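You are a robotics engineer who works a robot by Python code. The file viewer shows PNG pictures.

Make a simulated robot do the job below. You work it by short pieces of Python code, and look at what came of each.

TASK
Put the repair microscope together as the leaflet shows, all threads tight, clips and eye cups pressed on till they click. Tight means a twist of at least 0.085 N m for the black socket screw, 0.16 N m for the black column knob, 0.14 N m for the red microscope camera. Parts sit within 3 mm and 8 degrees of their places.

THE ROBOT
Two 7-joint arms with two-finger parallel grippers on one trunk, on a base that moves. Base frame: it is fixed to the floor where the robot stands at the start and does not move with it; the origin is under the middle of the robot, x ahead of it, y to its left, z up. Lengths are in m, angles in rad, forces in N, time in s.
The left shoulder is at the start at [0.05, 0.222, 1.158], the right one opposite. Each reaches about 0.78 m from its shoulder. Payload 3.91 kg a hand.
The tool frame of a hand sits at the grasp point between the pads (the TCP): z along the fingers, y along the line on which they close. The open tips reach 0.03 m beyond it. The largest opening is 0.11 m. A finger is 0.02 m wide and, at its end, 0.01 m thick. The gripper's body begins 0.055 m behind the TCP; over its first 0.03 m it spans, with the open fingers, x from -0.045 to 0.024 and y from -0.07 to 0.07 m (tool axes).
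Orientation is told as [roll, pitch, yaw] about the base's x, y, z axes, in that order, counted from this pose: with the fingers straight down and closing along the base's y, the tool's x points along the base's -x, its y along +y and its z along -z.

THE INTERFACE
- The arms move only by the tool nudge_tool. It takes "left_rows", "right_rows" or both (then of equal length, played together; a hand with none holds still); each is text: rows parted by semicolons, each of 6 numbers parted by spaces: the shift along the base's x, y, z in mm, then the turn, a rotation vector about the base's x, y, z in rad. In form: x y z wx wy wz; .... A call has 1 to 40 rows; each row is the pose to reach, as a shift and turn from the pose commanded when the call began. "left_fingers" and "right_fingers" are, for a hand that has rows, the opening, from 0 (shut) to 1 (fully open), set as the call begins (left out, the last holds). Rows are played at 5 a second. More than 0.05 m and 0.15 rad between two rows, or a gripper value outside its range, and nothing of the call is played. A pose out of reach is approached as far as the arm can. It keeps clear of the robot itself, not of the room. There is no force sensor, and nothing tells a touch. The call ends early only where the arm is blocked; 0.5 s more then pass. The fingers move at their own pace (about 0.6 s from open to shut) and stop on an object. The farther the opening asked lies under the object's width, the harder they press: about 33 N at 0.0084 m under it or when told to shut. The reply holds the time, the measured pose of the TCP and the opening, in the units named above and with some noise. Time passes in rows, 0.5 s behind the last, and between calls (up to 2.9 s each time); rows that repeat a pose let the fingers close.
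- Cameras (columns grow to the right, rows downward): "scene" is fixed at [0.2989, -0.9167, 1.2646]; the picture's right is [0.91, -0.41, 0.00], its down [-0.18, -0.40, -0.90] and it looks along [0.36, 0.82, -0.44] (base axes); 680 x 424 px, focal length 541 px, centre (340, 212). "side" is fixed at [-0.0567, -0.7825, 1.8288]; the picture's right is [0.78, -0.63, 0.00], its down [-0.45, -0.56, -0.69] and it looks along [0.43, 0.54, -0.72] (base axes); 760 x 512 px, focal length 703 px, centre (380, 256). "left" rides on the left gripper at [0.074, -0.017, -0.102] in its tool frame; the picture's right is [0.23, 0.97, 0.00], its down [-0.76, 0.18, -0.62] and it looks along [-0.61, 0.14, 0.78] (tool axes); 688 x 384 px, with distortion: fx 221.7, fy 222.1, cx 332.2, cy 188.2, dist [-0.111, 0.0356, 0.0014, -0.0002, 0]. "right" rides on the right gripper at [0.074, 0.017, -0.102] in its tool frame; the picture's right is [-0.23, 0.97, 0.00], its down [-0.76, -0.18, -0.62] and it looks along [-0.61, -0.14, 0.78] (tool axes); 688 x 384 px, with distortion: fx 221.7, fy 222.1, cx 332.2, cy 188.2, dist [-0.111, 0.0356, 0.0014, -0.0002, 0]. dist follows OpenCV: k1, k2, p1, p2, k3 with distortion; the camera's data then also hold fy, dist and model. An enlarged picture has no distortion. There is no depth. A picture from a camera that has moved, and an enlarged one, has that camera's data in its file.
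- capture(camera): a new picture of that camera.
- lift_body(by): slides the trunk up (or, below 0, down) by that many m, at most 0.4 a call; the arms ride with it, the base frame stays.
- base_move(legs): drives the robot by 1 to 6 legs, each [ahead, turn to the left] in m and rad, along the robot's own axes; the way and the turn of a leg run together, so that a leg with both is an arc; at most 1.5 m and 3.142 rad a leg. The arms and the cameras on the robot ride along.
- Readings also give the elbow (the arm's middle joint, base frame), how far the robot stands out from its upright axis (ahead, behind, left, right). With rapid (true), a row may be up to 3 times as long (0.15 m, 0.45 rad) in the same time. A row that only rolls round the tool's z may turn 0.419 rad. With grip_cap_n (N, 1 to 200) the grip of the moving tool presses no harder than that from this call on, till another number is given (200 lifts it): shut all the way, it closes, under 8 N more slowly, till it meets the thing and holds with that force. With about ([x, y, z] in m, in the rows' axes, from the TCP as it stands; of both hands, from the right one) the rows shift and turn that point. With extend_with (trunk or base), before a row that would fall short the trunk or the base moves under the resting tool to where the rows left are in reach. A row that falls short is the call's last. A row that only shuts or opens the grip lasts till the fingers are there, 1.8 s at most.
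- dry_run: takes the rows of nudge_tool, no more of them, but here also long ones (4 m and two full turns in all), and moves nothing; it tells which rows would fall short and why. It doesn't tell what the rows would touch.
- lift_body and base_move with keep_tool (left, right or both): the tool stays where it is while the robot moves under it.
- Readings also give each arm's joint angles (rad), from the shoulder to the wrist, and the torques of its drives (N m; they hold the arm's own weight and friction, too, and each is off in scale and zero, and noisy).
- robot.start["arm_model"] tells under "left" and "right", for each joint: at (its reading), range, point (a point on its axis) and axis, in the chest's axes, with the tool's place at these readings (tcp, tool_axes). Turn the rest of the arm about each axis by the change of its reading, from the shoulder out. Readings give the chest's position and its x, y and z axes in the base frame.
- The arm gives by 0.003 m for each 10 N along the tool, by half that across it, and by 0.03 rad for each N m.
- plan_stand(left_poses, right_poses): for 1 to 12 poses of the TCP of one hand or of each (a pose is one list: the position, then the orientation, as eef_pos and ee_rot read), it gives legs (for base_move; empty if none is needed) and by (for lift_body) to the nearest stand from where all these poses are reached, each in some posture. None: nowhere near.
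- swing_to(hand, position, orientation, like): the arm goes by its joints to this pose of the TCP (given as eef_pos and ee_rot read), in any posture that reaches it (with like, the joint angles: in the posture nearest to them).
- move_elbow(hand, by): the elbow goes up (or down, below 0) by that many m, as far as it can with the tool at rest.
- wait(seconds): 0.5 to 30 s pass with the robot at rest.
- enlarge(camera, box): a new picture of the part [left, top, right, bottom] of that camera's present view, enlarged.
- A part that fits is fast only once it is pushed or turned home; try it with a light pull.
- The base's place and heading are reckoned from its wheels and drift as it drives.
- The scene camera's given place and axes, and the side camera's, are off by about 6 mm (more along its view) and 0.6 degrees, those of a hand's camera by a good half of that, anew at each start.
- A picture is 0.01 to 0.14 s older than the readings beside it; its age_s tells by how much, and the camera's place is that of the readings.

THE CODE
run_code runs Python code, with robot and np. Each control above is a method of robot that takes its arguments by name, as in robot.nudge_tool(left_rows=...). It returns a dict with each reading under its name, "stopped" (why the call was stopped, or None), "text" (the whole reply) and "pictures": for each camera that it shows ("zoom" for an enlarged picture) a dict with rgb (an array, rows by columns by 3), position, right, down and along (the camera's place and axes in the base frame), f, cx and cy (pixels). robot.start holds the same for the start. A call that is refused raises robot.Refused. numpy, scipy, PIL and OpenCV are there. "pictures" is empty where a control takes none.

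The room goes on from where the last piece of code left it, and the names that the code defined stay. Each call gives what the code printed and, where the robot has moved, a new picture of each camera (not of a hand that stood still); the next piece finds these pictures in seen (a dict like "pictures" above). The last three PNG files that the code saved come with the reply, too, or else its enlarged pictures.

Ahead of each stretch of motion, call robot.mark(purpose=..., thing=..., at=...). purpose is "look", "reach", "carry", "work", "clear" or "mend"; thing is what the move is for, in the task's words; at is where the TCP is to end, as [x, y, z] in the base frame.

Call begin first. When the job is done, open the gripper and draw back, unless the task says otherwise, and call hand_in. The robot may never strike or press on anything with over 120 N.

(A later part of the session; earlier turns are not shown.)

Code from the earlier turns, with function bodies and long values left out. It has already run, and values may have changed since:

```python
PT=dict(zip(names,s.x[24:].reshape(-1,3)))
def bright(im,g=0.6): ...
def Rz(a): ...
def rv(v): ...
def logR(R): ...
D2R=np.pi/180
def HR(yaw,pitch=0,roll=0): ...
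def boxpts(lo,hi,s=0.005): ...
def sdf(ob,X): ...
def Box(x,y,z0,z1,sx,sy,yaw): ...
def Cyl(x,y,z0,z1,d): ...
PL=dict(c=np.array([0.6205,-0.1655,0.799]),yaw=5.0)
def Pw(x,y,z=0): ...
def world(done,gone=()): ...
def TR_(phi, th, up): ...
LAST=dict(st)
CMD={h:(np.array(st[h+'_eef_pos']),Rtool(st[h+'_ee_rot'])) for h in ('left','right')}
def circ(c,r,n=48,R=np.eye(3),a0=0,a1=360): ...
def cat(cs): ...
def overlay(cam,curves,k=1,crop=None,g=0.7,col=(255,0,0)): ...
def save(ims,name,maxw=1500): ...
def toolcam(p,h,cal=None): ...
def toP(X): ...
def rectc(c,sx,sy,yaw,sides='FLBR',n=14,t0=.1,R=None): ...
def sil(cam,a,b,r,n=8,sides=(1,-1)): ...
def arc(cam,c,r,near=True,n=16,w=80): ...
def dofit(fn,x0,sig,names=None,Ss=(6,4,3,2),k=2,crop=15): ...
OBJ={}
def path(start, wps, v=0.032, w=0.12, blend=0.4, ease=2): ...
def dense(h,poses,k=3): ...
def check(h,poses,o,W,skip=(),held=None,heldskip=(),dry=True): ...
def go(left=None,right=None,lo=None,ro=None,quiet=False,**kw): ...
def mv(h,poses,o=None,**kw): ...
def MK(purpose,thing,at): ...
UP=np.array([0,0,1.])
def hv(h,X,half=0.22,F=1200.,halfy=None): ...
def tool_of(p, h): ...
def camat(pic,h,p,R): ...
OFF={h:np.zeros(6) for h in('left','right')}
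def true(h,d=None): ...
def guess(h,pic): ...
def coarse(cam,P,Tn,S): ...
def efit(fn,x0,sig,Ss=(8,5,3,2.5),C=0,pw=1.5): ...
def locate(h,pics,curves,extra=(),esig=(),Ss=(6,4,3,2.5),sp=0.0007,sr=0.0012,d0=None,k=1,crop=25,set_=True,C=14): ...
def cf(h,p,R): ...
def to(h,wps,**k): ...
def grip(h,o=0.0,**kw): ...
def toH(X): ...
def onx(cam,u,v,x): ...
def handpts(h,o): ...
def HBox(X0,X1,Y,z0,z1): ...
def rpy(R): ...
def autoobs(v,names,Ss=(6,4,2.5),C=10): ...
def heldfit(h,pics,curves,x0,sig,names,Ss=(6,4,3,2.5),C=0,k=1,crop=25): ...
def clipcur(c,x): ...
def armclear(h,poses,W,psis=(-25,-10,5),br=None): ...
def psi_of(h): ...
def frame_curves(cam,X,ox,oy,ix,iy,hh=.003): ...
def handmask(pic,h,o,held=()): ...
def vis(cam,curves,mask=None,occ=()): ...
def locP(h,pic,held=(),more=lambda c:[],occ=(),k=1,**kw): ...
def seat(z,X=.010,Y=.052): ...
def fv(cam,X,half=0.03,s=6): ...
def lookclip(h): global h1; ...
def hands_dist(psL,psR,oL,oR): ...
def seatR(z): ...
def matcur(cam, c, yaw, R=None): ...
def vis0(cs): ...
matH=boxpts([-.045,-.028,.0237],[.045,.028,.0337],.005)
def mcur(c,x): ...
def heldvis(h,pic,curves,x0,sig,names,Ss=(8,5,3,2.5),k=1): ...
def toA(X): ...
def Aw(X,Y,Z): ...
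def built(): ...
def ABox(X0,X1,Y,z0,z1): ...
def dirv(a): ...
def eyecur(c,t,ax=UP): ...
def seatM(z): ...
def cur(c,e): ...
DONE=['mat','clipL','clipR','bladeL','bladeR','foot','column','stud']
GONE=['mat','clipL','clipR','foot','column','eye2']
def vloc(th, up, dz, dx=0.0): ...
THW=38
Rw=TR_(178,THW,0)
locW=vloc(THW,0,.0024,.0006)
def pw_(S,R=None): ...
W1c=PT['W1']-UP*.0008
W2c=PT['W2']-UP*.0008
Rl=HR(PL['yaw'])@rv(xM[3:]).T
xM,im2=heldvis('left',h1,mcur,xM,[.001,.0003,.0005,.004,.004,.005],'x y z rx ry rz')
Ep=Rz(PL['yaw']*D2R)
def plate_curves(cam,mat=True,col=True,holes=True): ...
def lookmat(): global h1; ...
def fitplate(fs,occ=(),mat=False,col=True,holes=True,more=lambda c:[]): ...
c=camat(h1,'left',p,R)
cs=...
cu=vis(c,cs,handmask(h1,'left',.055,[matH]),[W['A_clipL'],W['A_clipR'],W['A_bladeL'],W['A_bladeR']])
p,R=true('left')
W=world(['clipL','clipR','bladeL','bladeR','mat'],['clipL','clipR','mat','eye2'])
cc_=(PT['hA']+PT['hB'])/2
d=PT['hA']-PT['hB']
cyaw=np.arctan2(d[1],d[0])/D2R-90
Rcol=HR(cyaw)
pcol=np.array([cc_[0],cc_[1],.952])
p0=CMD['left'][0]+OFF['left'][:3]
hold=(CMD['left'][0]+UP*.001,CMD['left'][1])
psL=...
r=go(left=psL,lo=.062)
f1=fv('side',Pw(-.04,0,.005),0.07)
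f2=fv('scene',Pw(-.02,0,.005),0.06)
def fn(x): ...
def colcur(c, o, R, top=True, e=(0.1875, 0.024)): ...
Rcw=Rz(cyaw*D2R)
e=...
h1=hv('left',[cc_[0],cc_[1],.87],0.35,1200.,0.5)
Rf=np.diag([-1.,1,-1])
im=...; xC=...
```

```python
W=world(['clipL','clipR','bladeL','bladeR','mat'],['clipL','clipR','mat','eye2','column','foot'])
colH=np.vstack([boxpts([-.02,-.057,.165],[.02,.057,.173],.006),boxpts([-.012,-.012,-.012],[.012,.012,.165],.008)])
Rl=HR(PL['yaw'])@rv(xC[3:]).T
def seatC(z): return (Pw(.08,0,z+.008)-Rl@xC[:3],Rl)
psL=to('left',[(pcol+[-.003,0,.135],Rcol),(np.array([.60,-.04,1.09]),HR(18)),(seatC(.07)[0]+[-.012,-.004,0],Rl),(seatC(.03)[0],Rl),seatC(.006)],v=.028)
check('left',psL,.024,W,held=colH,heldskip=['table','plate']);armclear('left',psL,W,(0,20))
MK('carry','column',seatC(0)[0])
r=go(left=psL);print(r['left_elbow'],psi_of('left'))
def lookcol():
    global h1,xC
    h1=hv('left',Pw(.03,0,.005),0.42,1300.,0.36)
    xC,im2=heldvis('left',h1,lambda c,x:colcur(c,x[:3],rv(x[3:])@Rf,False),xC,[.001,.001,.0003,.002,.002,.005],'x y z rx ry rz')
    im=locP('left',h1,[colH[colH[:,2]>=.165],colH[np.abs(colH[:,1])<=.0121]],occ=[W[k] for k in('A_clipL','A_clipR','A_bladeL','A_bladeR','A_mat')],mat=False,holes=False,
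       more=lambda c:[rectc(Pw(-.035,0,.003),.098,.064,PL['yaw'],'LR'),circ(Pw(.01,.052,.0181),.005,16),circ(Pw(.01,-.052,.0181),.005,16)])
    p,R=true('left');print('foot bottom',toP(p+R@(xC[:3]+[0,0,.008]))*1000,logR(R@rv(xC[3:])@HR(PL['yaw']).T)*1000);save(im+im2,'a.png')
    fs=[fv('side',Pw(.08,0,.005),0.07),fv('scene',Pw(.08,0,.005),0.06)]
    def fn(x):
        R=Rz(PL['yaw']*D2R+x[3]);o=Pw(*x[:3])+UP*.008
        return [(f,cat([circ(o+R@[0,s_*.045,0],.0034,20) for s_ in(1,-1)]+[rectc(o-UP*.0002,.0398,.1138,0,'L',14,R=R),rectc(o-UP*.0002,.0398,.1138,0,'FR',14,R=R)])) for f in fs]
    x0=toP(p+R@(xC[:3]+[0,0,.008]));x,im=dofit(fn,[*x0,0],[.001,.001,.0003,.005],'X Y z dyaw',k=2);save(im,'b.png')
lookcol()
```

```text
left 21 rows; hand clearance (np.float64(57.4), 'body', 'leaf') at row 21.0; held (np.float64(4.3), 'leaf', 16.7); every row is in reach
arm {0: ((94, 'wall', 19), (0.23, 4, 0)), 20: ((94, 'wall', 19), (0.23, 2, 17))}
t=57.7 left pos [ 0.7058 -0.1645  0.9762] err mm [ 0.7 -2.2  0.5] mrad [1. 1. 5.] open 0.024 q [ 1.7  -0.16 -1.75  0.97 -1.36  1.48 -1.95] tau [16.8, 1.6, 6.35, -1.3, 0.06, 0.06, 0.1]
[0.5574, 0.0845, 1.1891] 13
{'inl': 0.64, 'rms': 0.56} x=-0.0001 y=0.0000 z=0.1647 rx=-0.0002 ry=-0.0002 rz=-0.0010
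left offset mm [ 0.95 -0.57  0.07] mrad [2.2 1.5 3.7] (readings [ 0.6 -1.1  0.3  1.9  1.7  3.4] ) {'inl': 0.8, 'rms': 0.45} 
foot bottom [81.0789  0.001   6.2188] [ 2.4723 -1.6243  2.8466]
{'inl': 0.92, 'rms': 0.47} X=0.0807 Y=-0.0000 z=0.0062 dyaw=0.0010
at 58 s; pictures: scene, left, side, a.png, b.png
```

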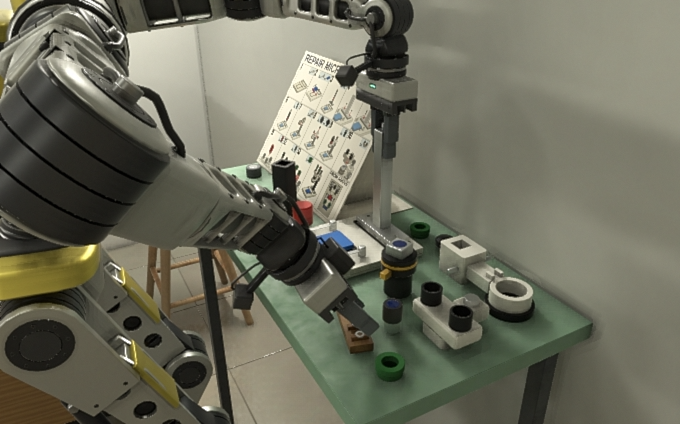

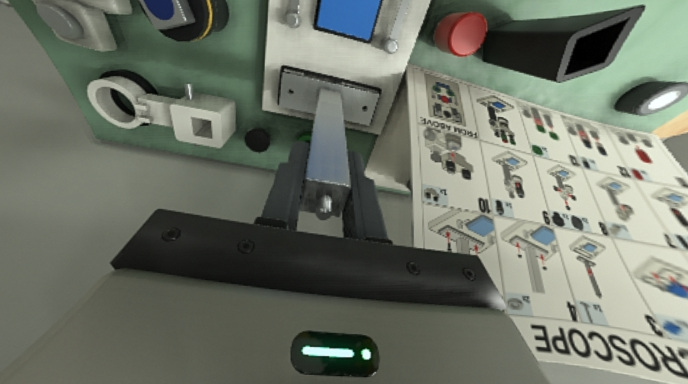

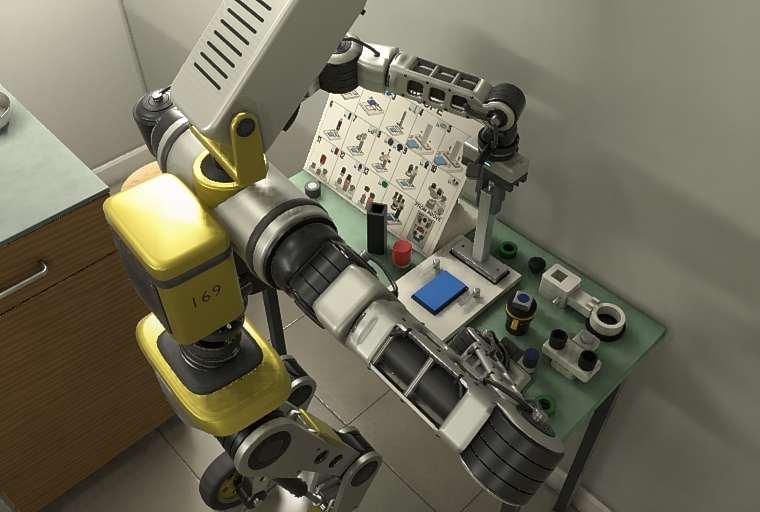

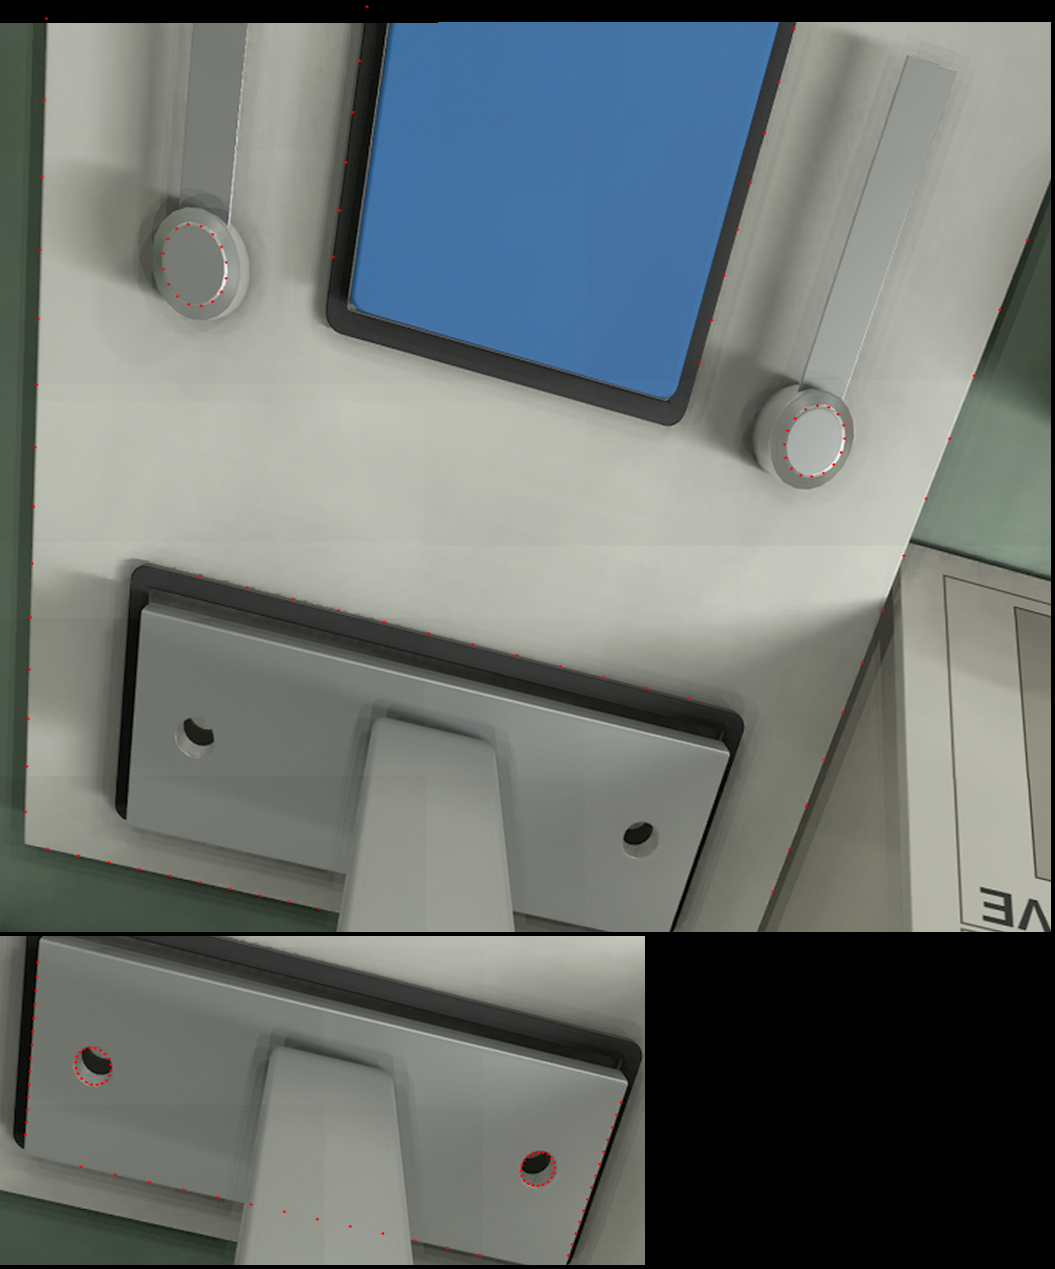

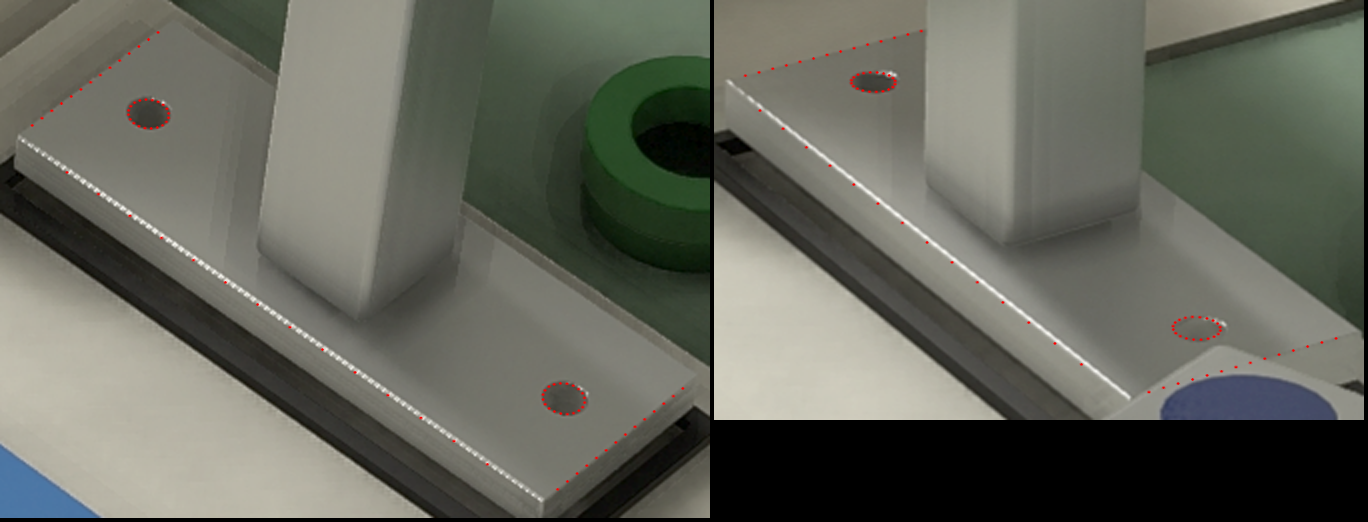

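```python
p0,Rk=CMD['left']
mv('left',[(p0+Ep@[-.0008,0,-.0012],Rk),(p0+Ep@[-.0008,0,-.0024],Rk)]);lookcol()
```

```text
t=58.3 left pos [ 0.7047 -0.1639  0.9749] err mm [ 0.4 -1.5  1.6] mrad [1. 1. 5.] open 0.024 q [ 1.69 -0.16 -1.75  0.97 -1.36  1.48 -1.95] tau [16.54, 0.25, 6.27, -1.9, 0.0, 0.05, 0.07]
{'inl': 0.7, 'rms': 0.46} x=-0.0000 y=0.0000 z=0.1643 rx=-0.0005 ry=-0.0002 rz=-0.0005
left offset mm [ 0.62 -0.79  0.49] mrad [2.3 1.7 4.8] (readings [ 0.2 -1.2  1.1  2.1  1.8  4.6] ) {'inl': 0.81, 'rms': 0.4} 
foot bottom [79.8631 -0.147   4.5883] [ 2.8097 -1.4481  3.3787]
{'inl': 0.85, 'rms': 0.46} X=0.0793 Y=-0.0005 z=0.0043 dyaw=0.0014
at 58 s; pictures: scene, side, a.png, b.png
```

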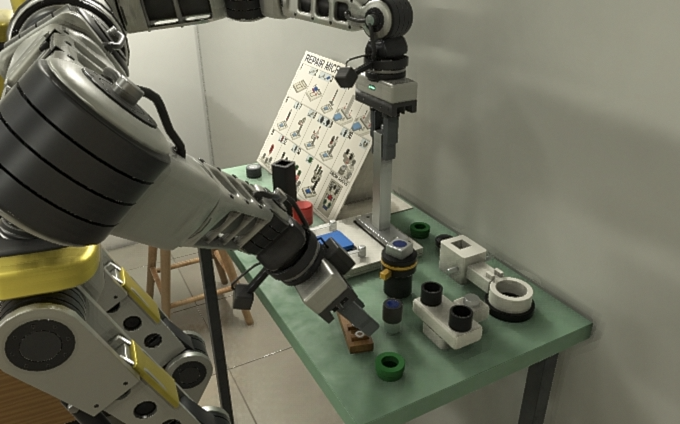

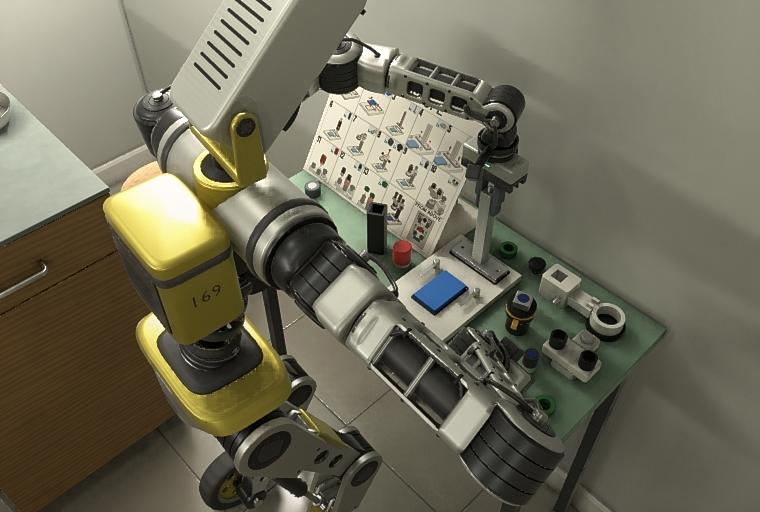

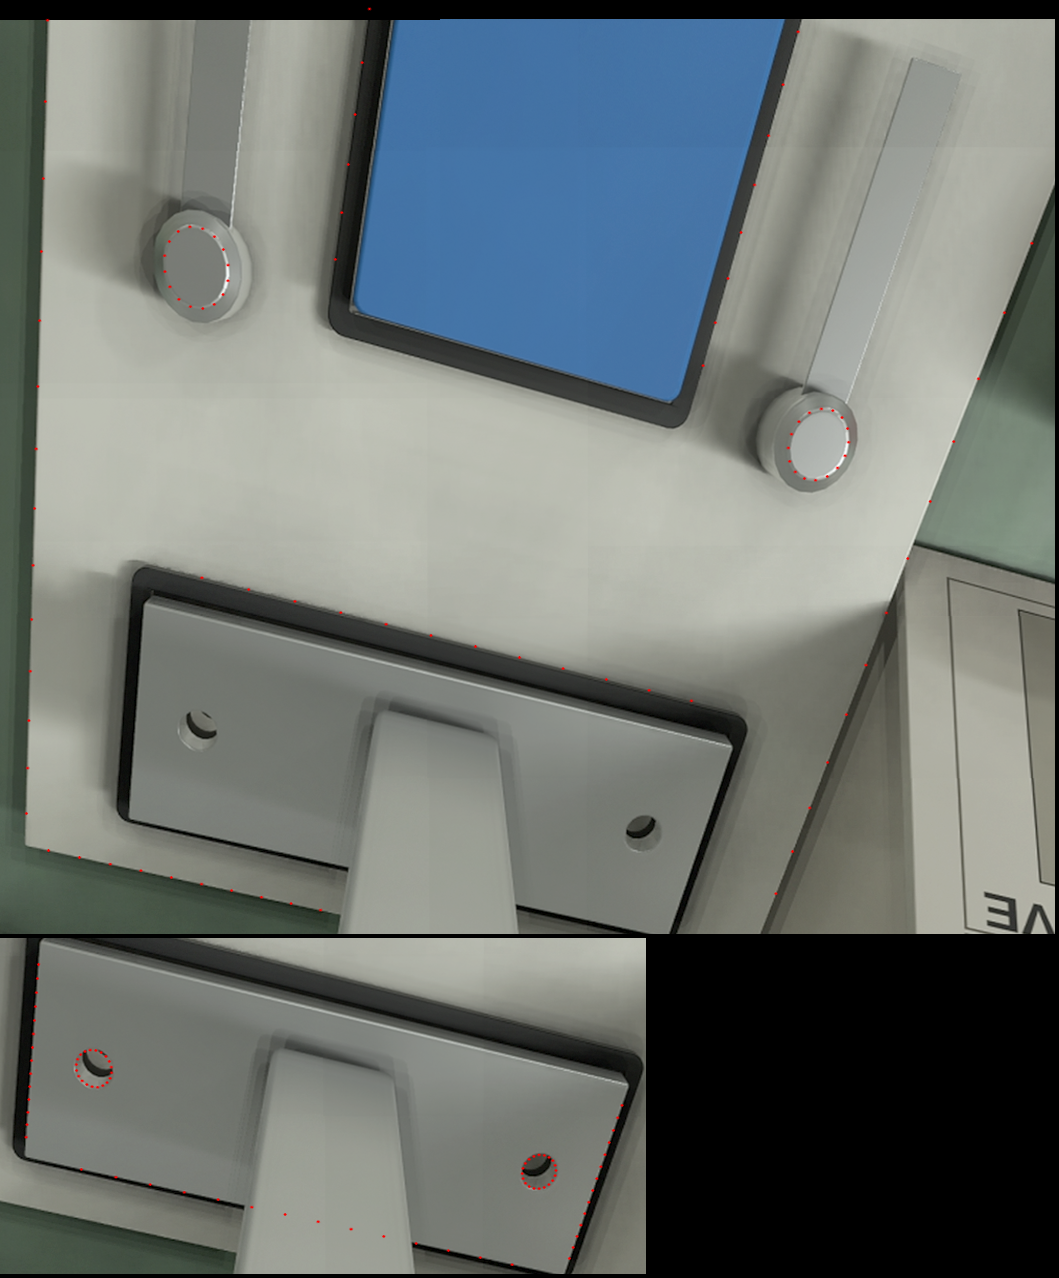

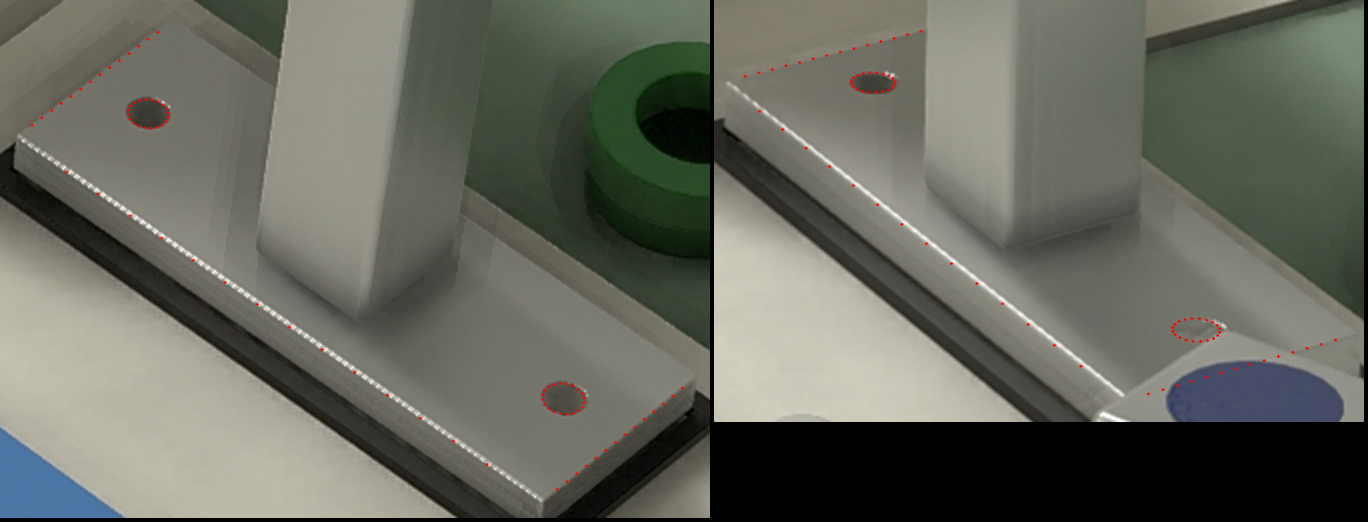

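```python
p0,Rk=CMD['left']
mv('left',[(p0+Ep@[.0003,.0002,-z],Rk) for z in(.001,.0025,.005,.0055)]);lookcol()
```

```text
t=59.4 left pos [ 0.7056 -0.1625  0.9711] err mm [ 1.  -0.4  3.3] mrad [1. 3. 5.] open 0.024 q [ 1.68 -0.16 -1.76  0.97 -1.36  1.47 -1.95] tau [14.48, 0.01, 5.06, -1.85, -0.03, 0.15, 0.04]
{'inl': 0.6, 'rms': 0.27} x=0.0001 y=0.0000 z=0.1642 rx=-0.0005 ry=-0.0002 rz=-0.0013
left offset mm [ 1.13 -0.56  1.88] mrad [0.8 4.2 4.8] (readings [ 1.4 -0.5  2.5  0.8  4.   4.2] ) {'inl': 0.78, 'rms': 0.42} 
foot bottom [80.1632  0.0091  0.644 ] [1.2981 1.0098 4.0955]
{'inl': 0.85, 'rms': 0.45} X=0.0799 Y=-0.0002 z=0.0004 dyaw=0.0023
at 59 s; pictures: scene, left, side, a.png, b.png
```

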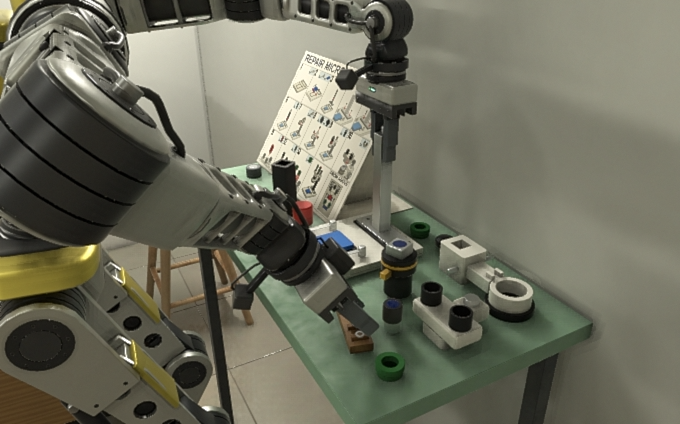

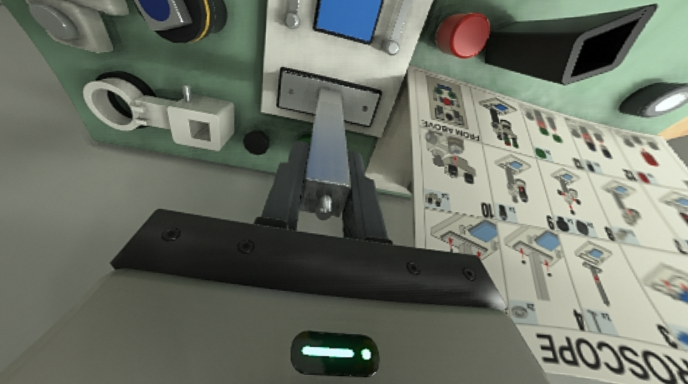

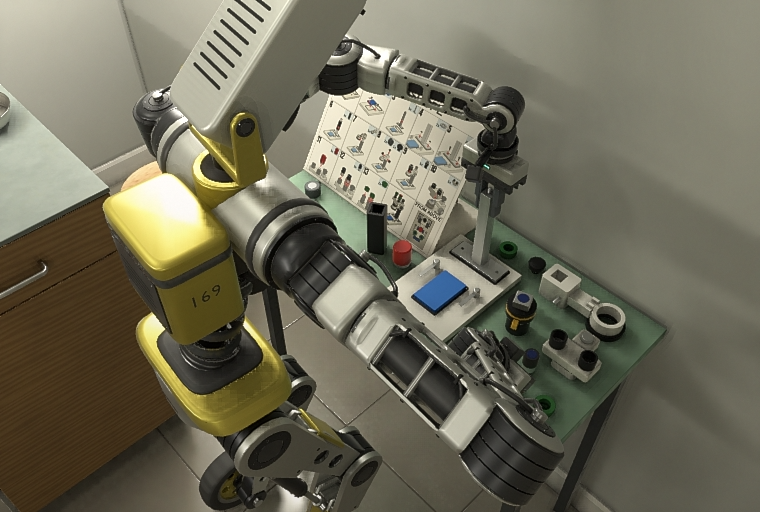

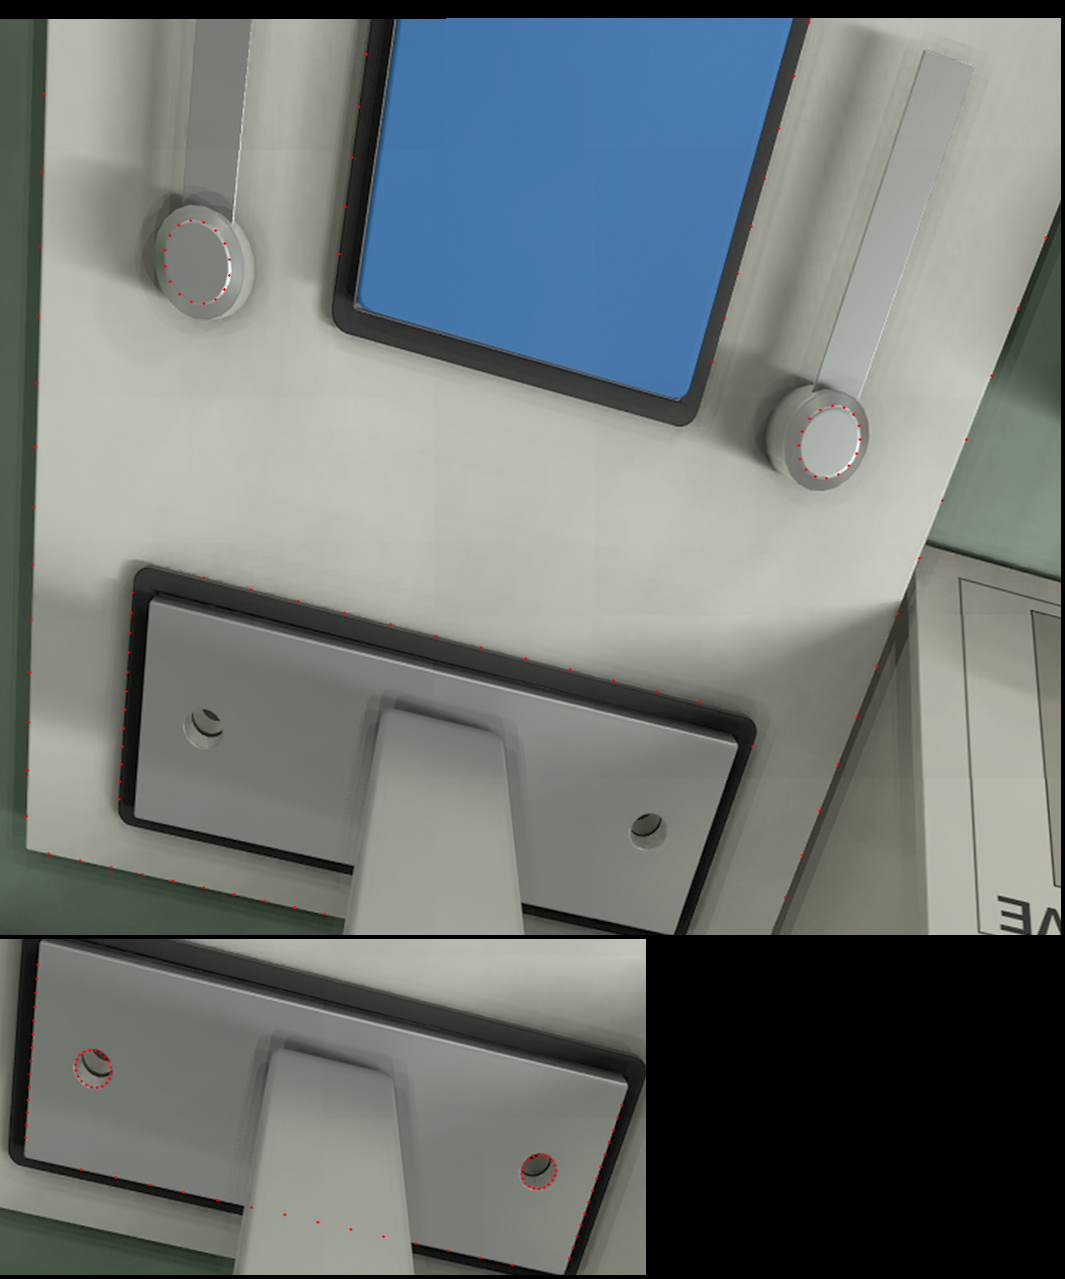

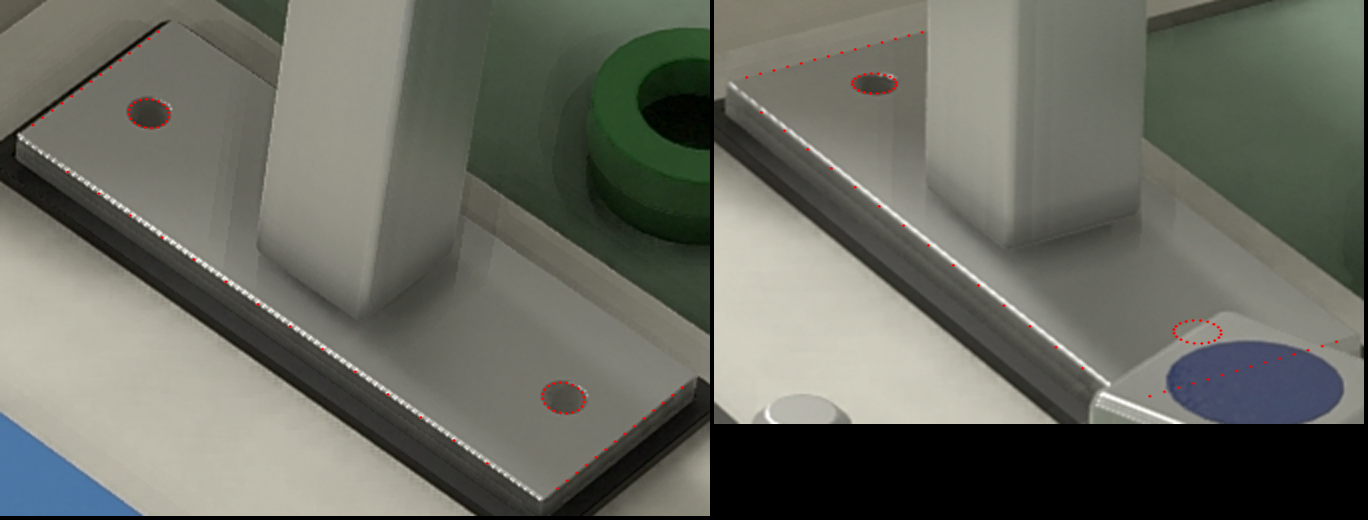

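```python
h2_=hv('right',[.552,-.385,.80],0.5,1300.,0.2)
def blockcur(c,names=('W1','W2','S1','S2')):
    o=[]
    for n in names:
        if n[0]=='W': o+=[arc(c,PT[n],.006,False,16,85),circ(PT[n],.00325,16),arc(c,PT[n]-UP*.0016,.006,True,12,70)]
        else: t=OBJ[n][:3];o+=[sil(c,t-UP*.001,t-UP*.006,.00485,6),arc(c,t-UP*.0003,.0046,False,8,60)]
    return o
e,im=locate('right',h2_,lambda c,e:blockcur(c),crop=60);save(im,'a.png')
p0,Rk=CMD['left'];hold=(p0+UP*.001,Rk)
psL=[hold,hold]+path(hold,[(p0+UP*.062,Rk),(p0+UP*.08+Ep@[.02,0,0],Rk)],v=.025)
W=world(DONE,GONE);check('left',psL,.04,W,skip=['A_column'],dry=True)
psR=to('right',[(pw_(W1c)+UP*.006,Rw)],v=.01);check('right',psR,.018,W,dry=False)
MK('reach','first washer',pw_(W1c))
go(left=psL,right=psR,lo=.04,ro=.018)
h2_=hv('right',[.552,-.385,.80],0.5,1300.,0.2)
p,R=true('right',guess('right',h2_));c=camat(h2_,'right',p,R);cu=vis(c,blockcur(c),handmask(h2_,'right',.018))
e,im=locate('right',h2_,lambda c,e:[cu],crop=100);save(im,'b.png');p,R=true('right');print('grip point - washer',(p+R@locW-W1c)*1000)
```

```text
right offset mm [-0.23 -0.03 -0.8 ] mrad [ 3.8 -0.7  2.4] (readings [-0.2  0.2 -0.3  2.9 -0.7  3. ] ) {'inl': 0.84, 'rms': 0.43} 
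left 8 rows; hand clearance (np.float64(15.6), 'finger', 'A_stud') at row 0.3; every row is in reach
right 4 rows; hand clearance (np.float64(12.8), 'tip', 'block') at row 4.0; 
t=61.5 left pos [ 0.7261 -0.163   1.0499] err mm [ 1.6 -2.6  2.1] mrad [1. 3. 5.] open 0.04 q [ 1.8  -0.22 -1.68  0.76 -1.3   1.62 -2.08] tau [14.52, 2.44, 3.88, -1.07, 0.02, 0.09, 0.11]
t=61.5 right pos [ 0.5387 -0.4046  0.8327] err mm [ 0.4  0.9 -0.5] mrad [-3.  2. -0.] open 0.0183 q [ 0.47  1.59 -1.33  2.39  0.07 -0.83  1.56] tau [2.6, 7.82, 4.3, 3.3, -0.31, 0.03, 0.08]
right offset mm [-0.26  0.4  -1.16] mrad [-2.8  1.6  1.3] (readings [ 0.4  0.5 -0.1 -3.7  1.6  1.6] ) {'inl': 0.77, 'rms': 0.37} 
grip point - washer [-0.0984  0.2444  5.6145]
at 61 s; pictures: scene, right, left, side, a.png, b.png
```

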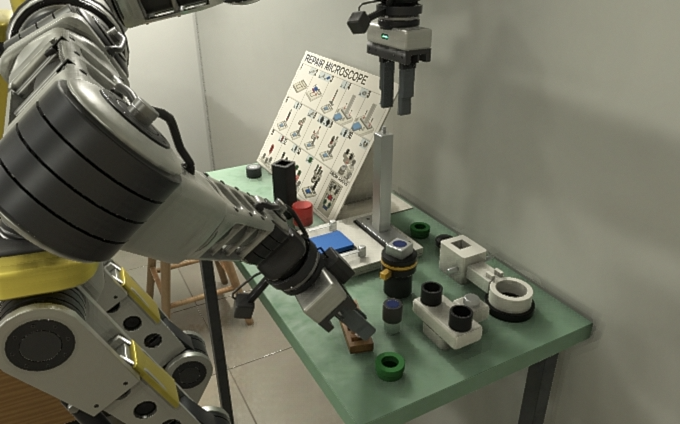

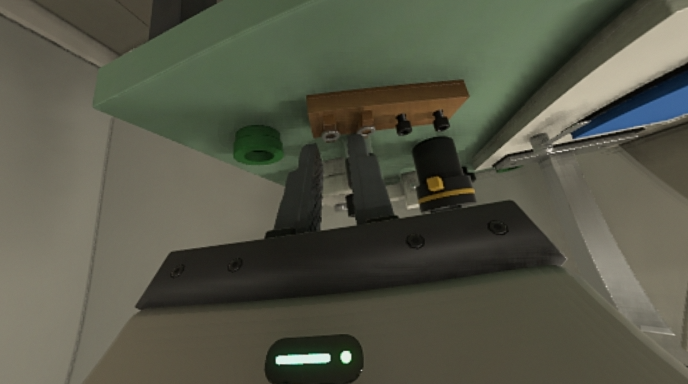

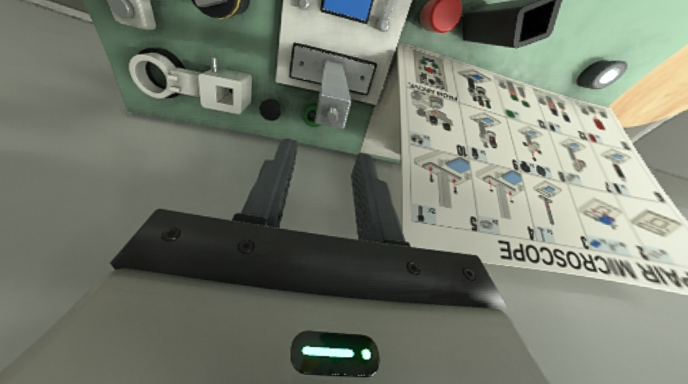

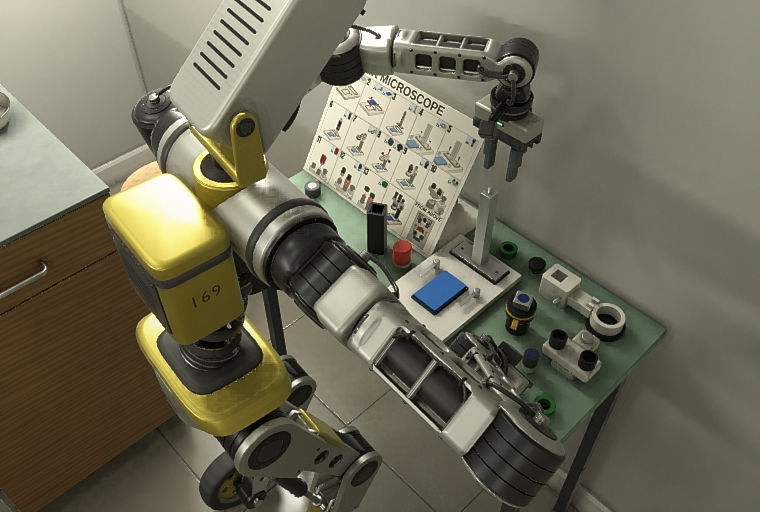

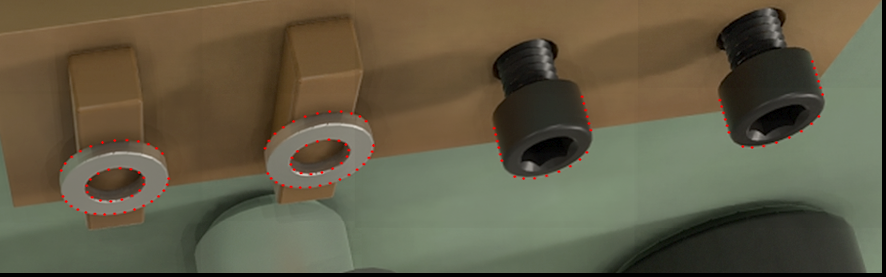

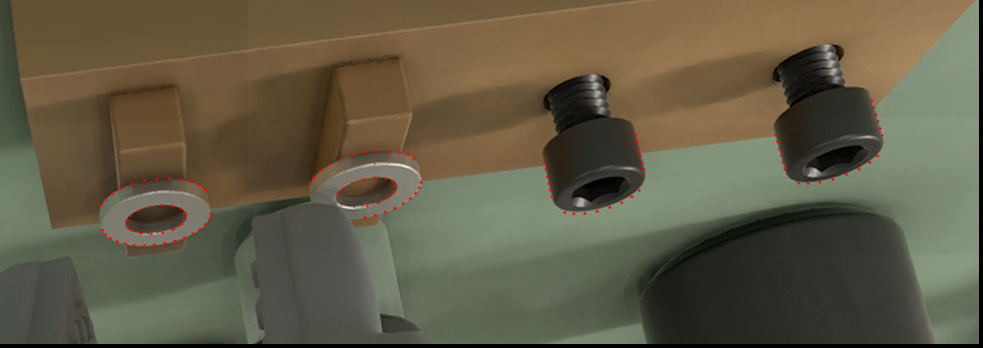

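```python
def finetip(o):
    f=boxpts([-.0097,o/2,.018],[.0097,o/2+.0105,.0295],.0006);return np.vstack([f,f*[1,-1,1]])
by=np.arctan2(*(PT['W2']-PT['W1'])[[1,0]])/D2R
SM={'W1':Cyl(*PT['W1'][:2],.7988,.8004,.012),'W2':Cyl(*PT['W2'][:2],.7988,.8004,.012),'r1':Box(*PT['W1'][:2],.79,.7988,.026,.0066,by-90),'r2':Box(*PT['W2'][:2],.79,.7988,.026,.0066,by-90),'S1':Cyl(*OBJ['S1'][:2],.7972,.8043,.0097),'S2':Cyl(*OBJ['S2'][:2],.7972,.8043,.0097)}
def fine(p,R,o,skip=()): X=finetip(o)@R.T+p;return {k:round(float(sdf(v,X).min()*1000),1) for k,v in SM.items() if k not in skip}
locW=vloc(THW,0,.0023,.0004)
for phi in (178,195,200,205):
    R=TR_(phi,THW,0);print(phi,fine(pw_(W1c,R),R,.0155),fine(pw_(W1c,R),R,.0117),fine(pw_(W2c,R),R,.0155,['W1']))
```

```text
178 {'W1': 1.8, 'W2': -0.7, 'r1': 4.0, 'r2': 1.4, 'S1': 24.3, 'S2': 50.1} {'W1': -0.1, 'W2': 0.4, 'r1': 2.2, 'r2': 3.3, 'S1': 26.2, 'S2': 52.0} {'W2': 1.8, 'r1': 1.4, 'r2': 4.0, 'S1': 1.6, 'S2': 27.3}
195 {'W1': 1.8, 'W2': 0.7, 'r1': 2.5, 'r2': 2.3, 'S1': 21.4, 'S2': 46.8} {'W1': -0.1, 'W2': 1.3, 'r1': 1.1, 'r2': 3.8, 'S1': 23.2, 'S2': 48.6} {'W2': 1.8, 'r1': 2.5, 'r2': 2.5, 'S1': 0.2, 'S2': 24.3}
200 {'W1': 1.8, 'W2': 1.5, 'r1': 2.1, 'r2': 2.8, 'S1': 20.7, 'S2': 46.3} {'W1': -0.1, 'W2': 1.9, 'r1': 0.7, 'r2': 4.1, 'S1': 22.4, 'S2': 48.0} {'W2': 1.8, 'r1': 3.1, 'r2': 2.1, 'S1': 0.4, 'S2': 23.6}
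205 {'W1': 1.8, 'W2': 2.5, 'r1': 1.6, 'r2': 3.3, 'S1': 20.3, 'S2': 46.0} {'W1': -0.1, 'W2': 2.7, 'r1': 0.4, 'r2': 4.5, 'S1': 21.9, 'S2': 47.6} {'W2': 1.8, 'r1': 3.7, 'r2': 1.6, 'S1': 1.1, 'S2': 23.3}
at 61 s; pictures: none, as the robot has not moved
```

```python
Rw=TR_(202,THW,0)
def arcpath(h,S,loc,R1,dS=np.zeros(3),w=0.11,ease=1):
    # turn about the point loc (tool frame), which goes from where it is to S
    p0,R0_=CMD[h];p1,R1c=cf(h,np.asarray(S)-R1@loc,R1);S0_=p0+R0_@loc;S1=p1+R1c@loc
    return [(p-R@loc,R) for p,R in path((S0_,R0_),[(S1,R1c)],v=.02,w=w,ease=ease)]
ps=arcpath('right',W1c+UP*.0045,locW,Rw);check('right',ps,.0155,W,skip=['block'],dry=False)
mv('right',ps,.0155)
def lookblock(names,S,loc):
    global h2_
    h2_=hv('right',[.554,-.375,.80],0.45,1300.,0.25)
    p,R=true('right',guess('right',h2_));c=camat(h2_,'right',p,R);cu=vis(c,blockcur(c,names),handmask(h2_,'right',LAST['right_opening']))
    e,im=locate('right',h2_,lambda c,e:[cu],crop=100);save(im,'a.png');p,R=true('right');print('grip point - part',(p+R@loc-S)*1000)
lookblock(('W1','W2','S1','S2'),W1c,locW)
f2=fv('scene',W1c+UP*.005,0.025);p,R=true('right')
save(overlay(f2,[(finetip(.0155)[::40]@R.T+p,0)],4),'b.png')
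```

```text
right 5 rows; hand clearance (np.float64(22.9), 'tip', 'scr1') at row 5.0; 
t=62.8 right pos [ 0.5399 -0.4106  0.8311] err mm [ 0.5 -0.2 -1. ] mrad [-3. -0. -1.] open 0.0155 q [ 0.4   1.7  -1.26  2.26  0.2  -0.34  1.14] tau [1.94, 8.5, 4.56, 2.64, 0.02, 0.29, 0.04]
right offset mm [-0.31 -0.57 -1.31] mrad [-3.8 -0.1 -0.2] (readings [ 0.1  0.  -0.7 -4.2 -0.   0.1] ) {'inl': 0.83, 'rms': 0.4} 
grip point - part [ 0.0082 -1.0188  4.3689]
at 63 s; pictures: scene, right, side, a.png, b.png
```

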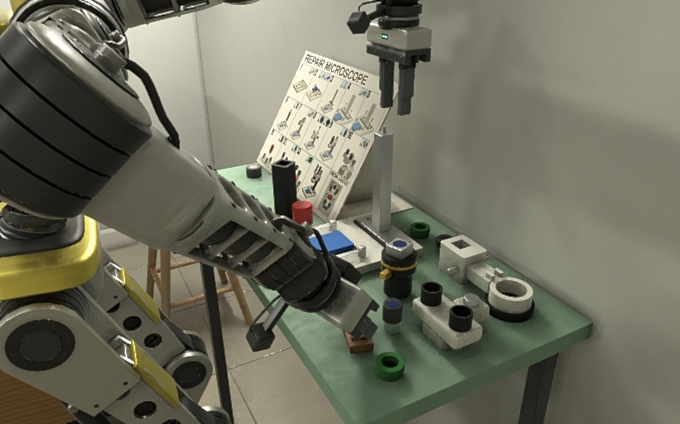

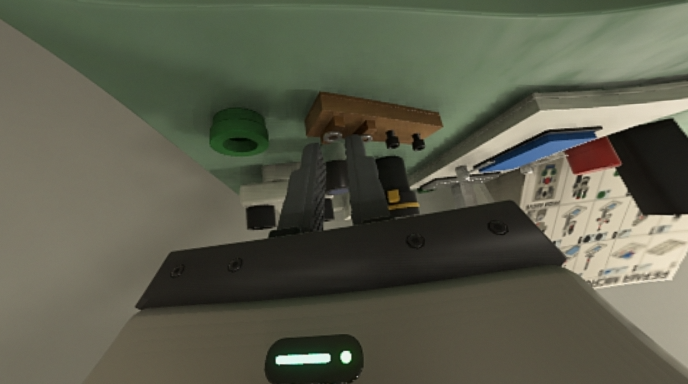

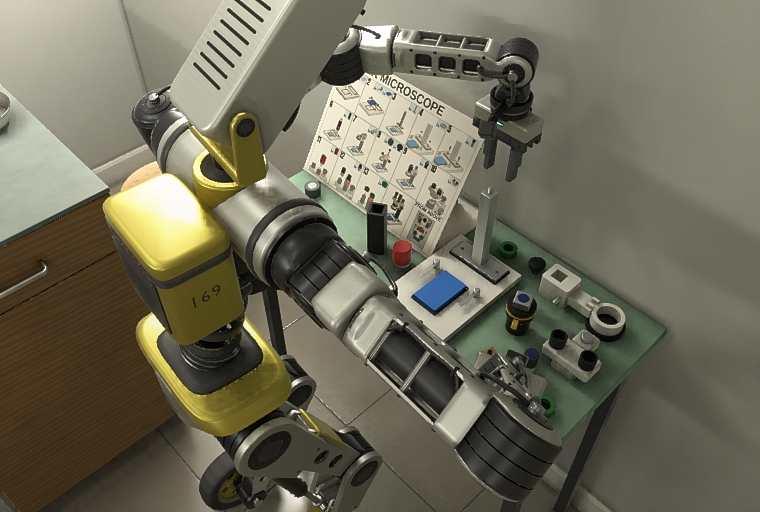

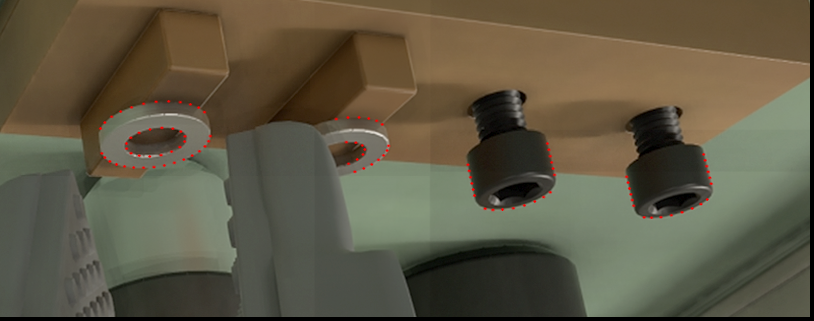

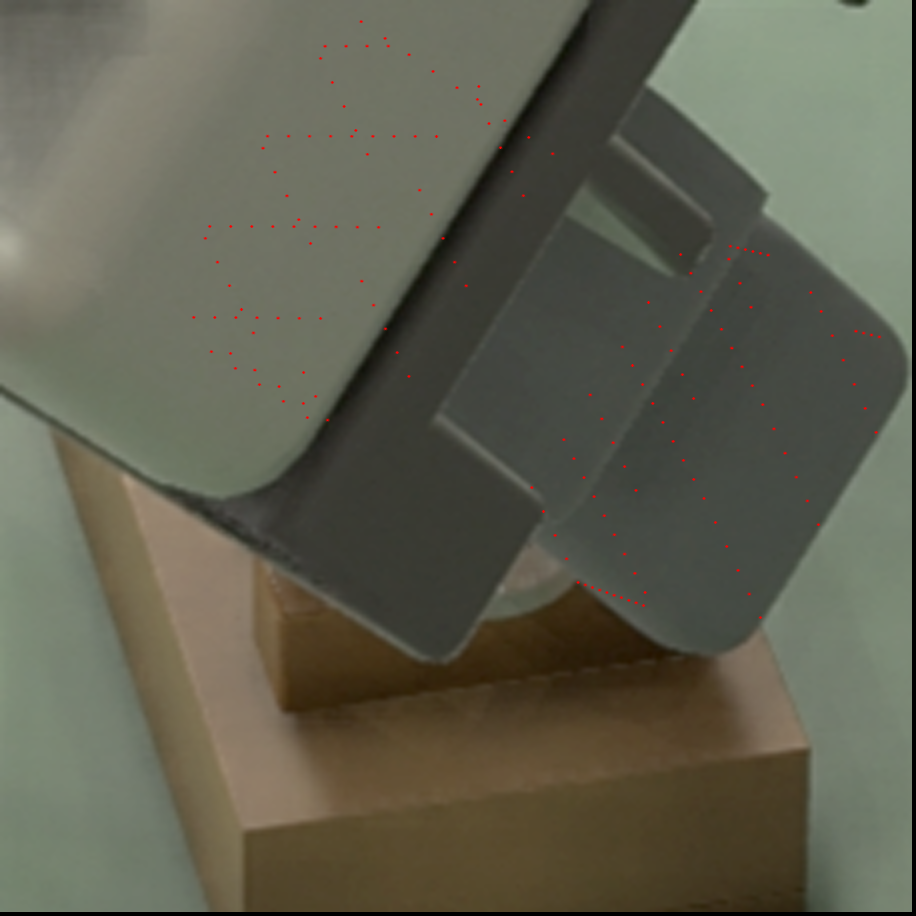

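```python
mv('right',[cf('right',pw_(W1c+UP*z+[0,-.0002,0]),Rw) for z in(.003,.0012,0)])
lookblock(('W1','S1','S2'),W1c,locW)
```

```text
t=63.8 right pos [ 0.5398 -0.4089  0.8269] err mm [ 0.4  0.8 -0.9] mrad [-3. -3. -4.] open 0.0155 q [ 0.41  1.69 -1.27  2.26  0.18 -0.35  1.15] tau [2.82, 7.84, 4.29, 2.53, -0.12, 0.25, 0.13]
right offset mm [-0.12 -0.01 -1.44] mrad [-3.8 -3.  -3.3] (readings [ 1.   0.4 -1.5 -4.5 -2.9 -3.3] ) {'inl': 0.78, 'rms': 0.36} 
grip point - part [ 0.2771  0.3302 -0.1008]
at 64 s; pictures: scene, right, side, a.png
```

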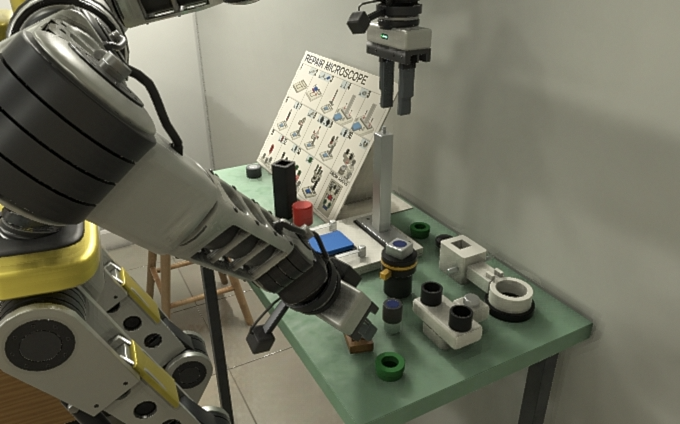

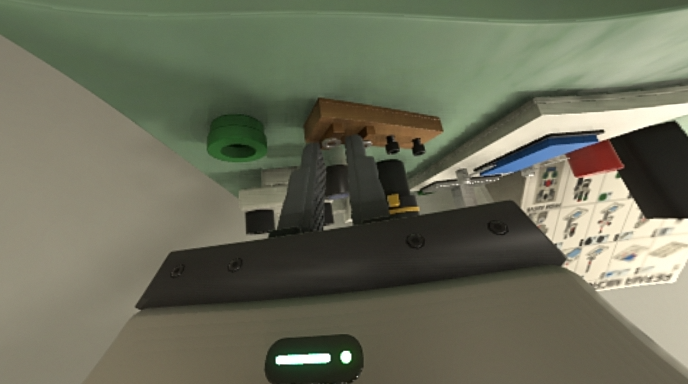

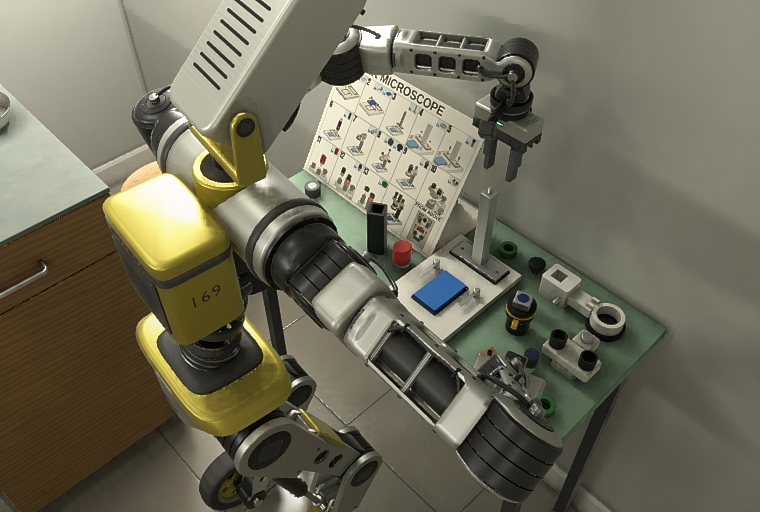

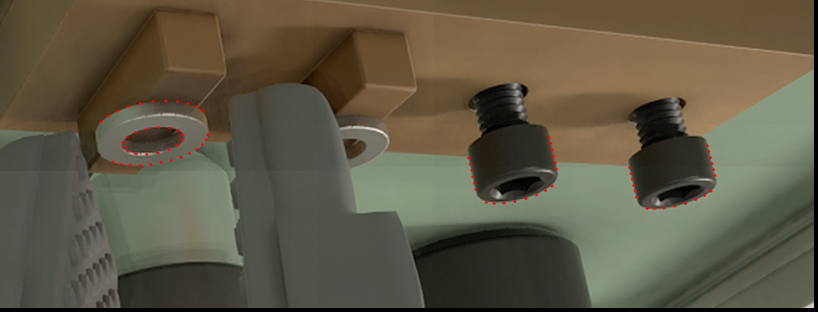

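```python
grip('right',0.0,grip_cap_n=10)
Rwl=TR_(180,THW,0).T   # world (for azimuth 180) in tool axes
def wcur(c,x):
    R=rv([0,x[3],0])@Rwl;t=x[:3]+R[:,2]*.0008;b=x[:3]-R[:,2]*.0008
    return [circ(t,.00325,24,R),circ(t,.006,8,R,-45,45),circ(b,.006,10,R,130,230)]
def heldW(x0):
    global h2_
    p,R=true('right');h2_=hv('right',p+R@locW,0.12,1330.,0.1)
    c=toolcam(h2_,'right');x,im=dofit(lambda x:[(c,cat(wcur(c,x)))],x0,[.0004,.0003,.0004,.05],'x y z pitch',Ss=(5,3,2),k=5,crop=50);return x,im
xW,im=heldW(np.r_[locW,0]);save(im,'a.png');print(locW)
```

```text
t=65.0 right pos [ 0.5401 -0.4089  0.8274] err mm [ 0.7  0.8 -0.4] mrad [-2. -4.  5.] open 0.0109 q [ 0.4   1.69 -1.27  2.25  0.19 -0.34  1.14] tau [2.14, 8.47, 4.23, 2.53, -0.02, 0.15, 0.08]
{'inl': 0.76, 'rms': 0.48} x=0.0080 y=-0.0000 z=0.0280 pitch=-0.0005
[0.008  0.     0.0279]
at 65 s; pictures: scene, right, side, a.png
```

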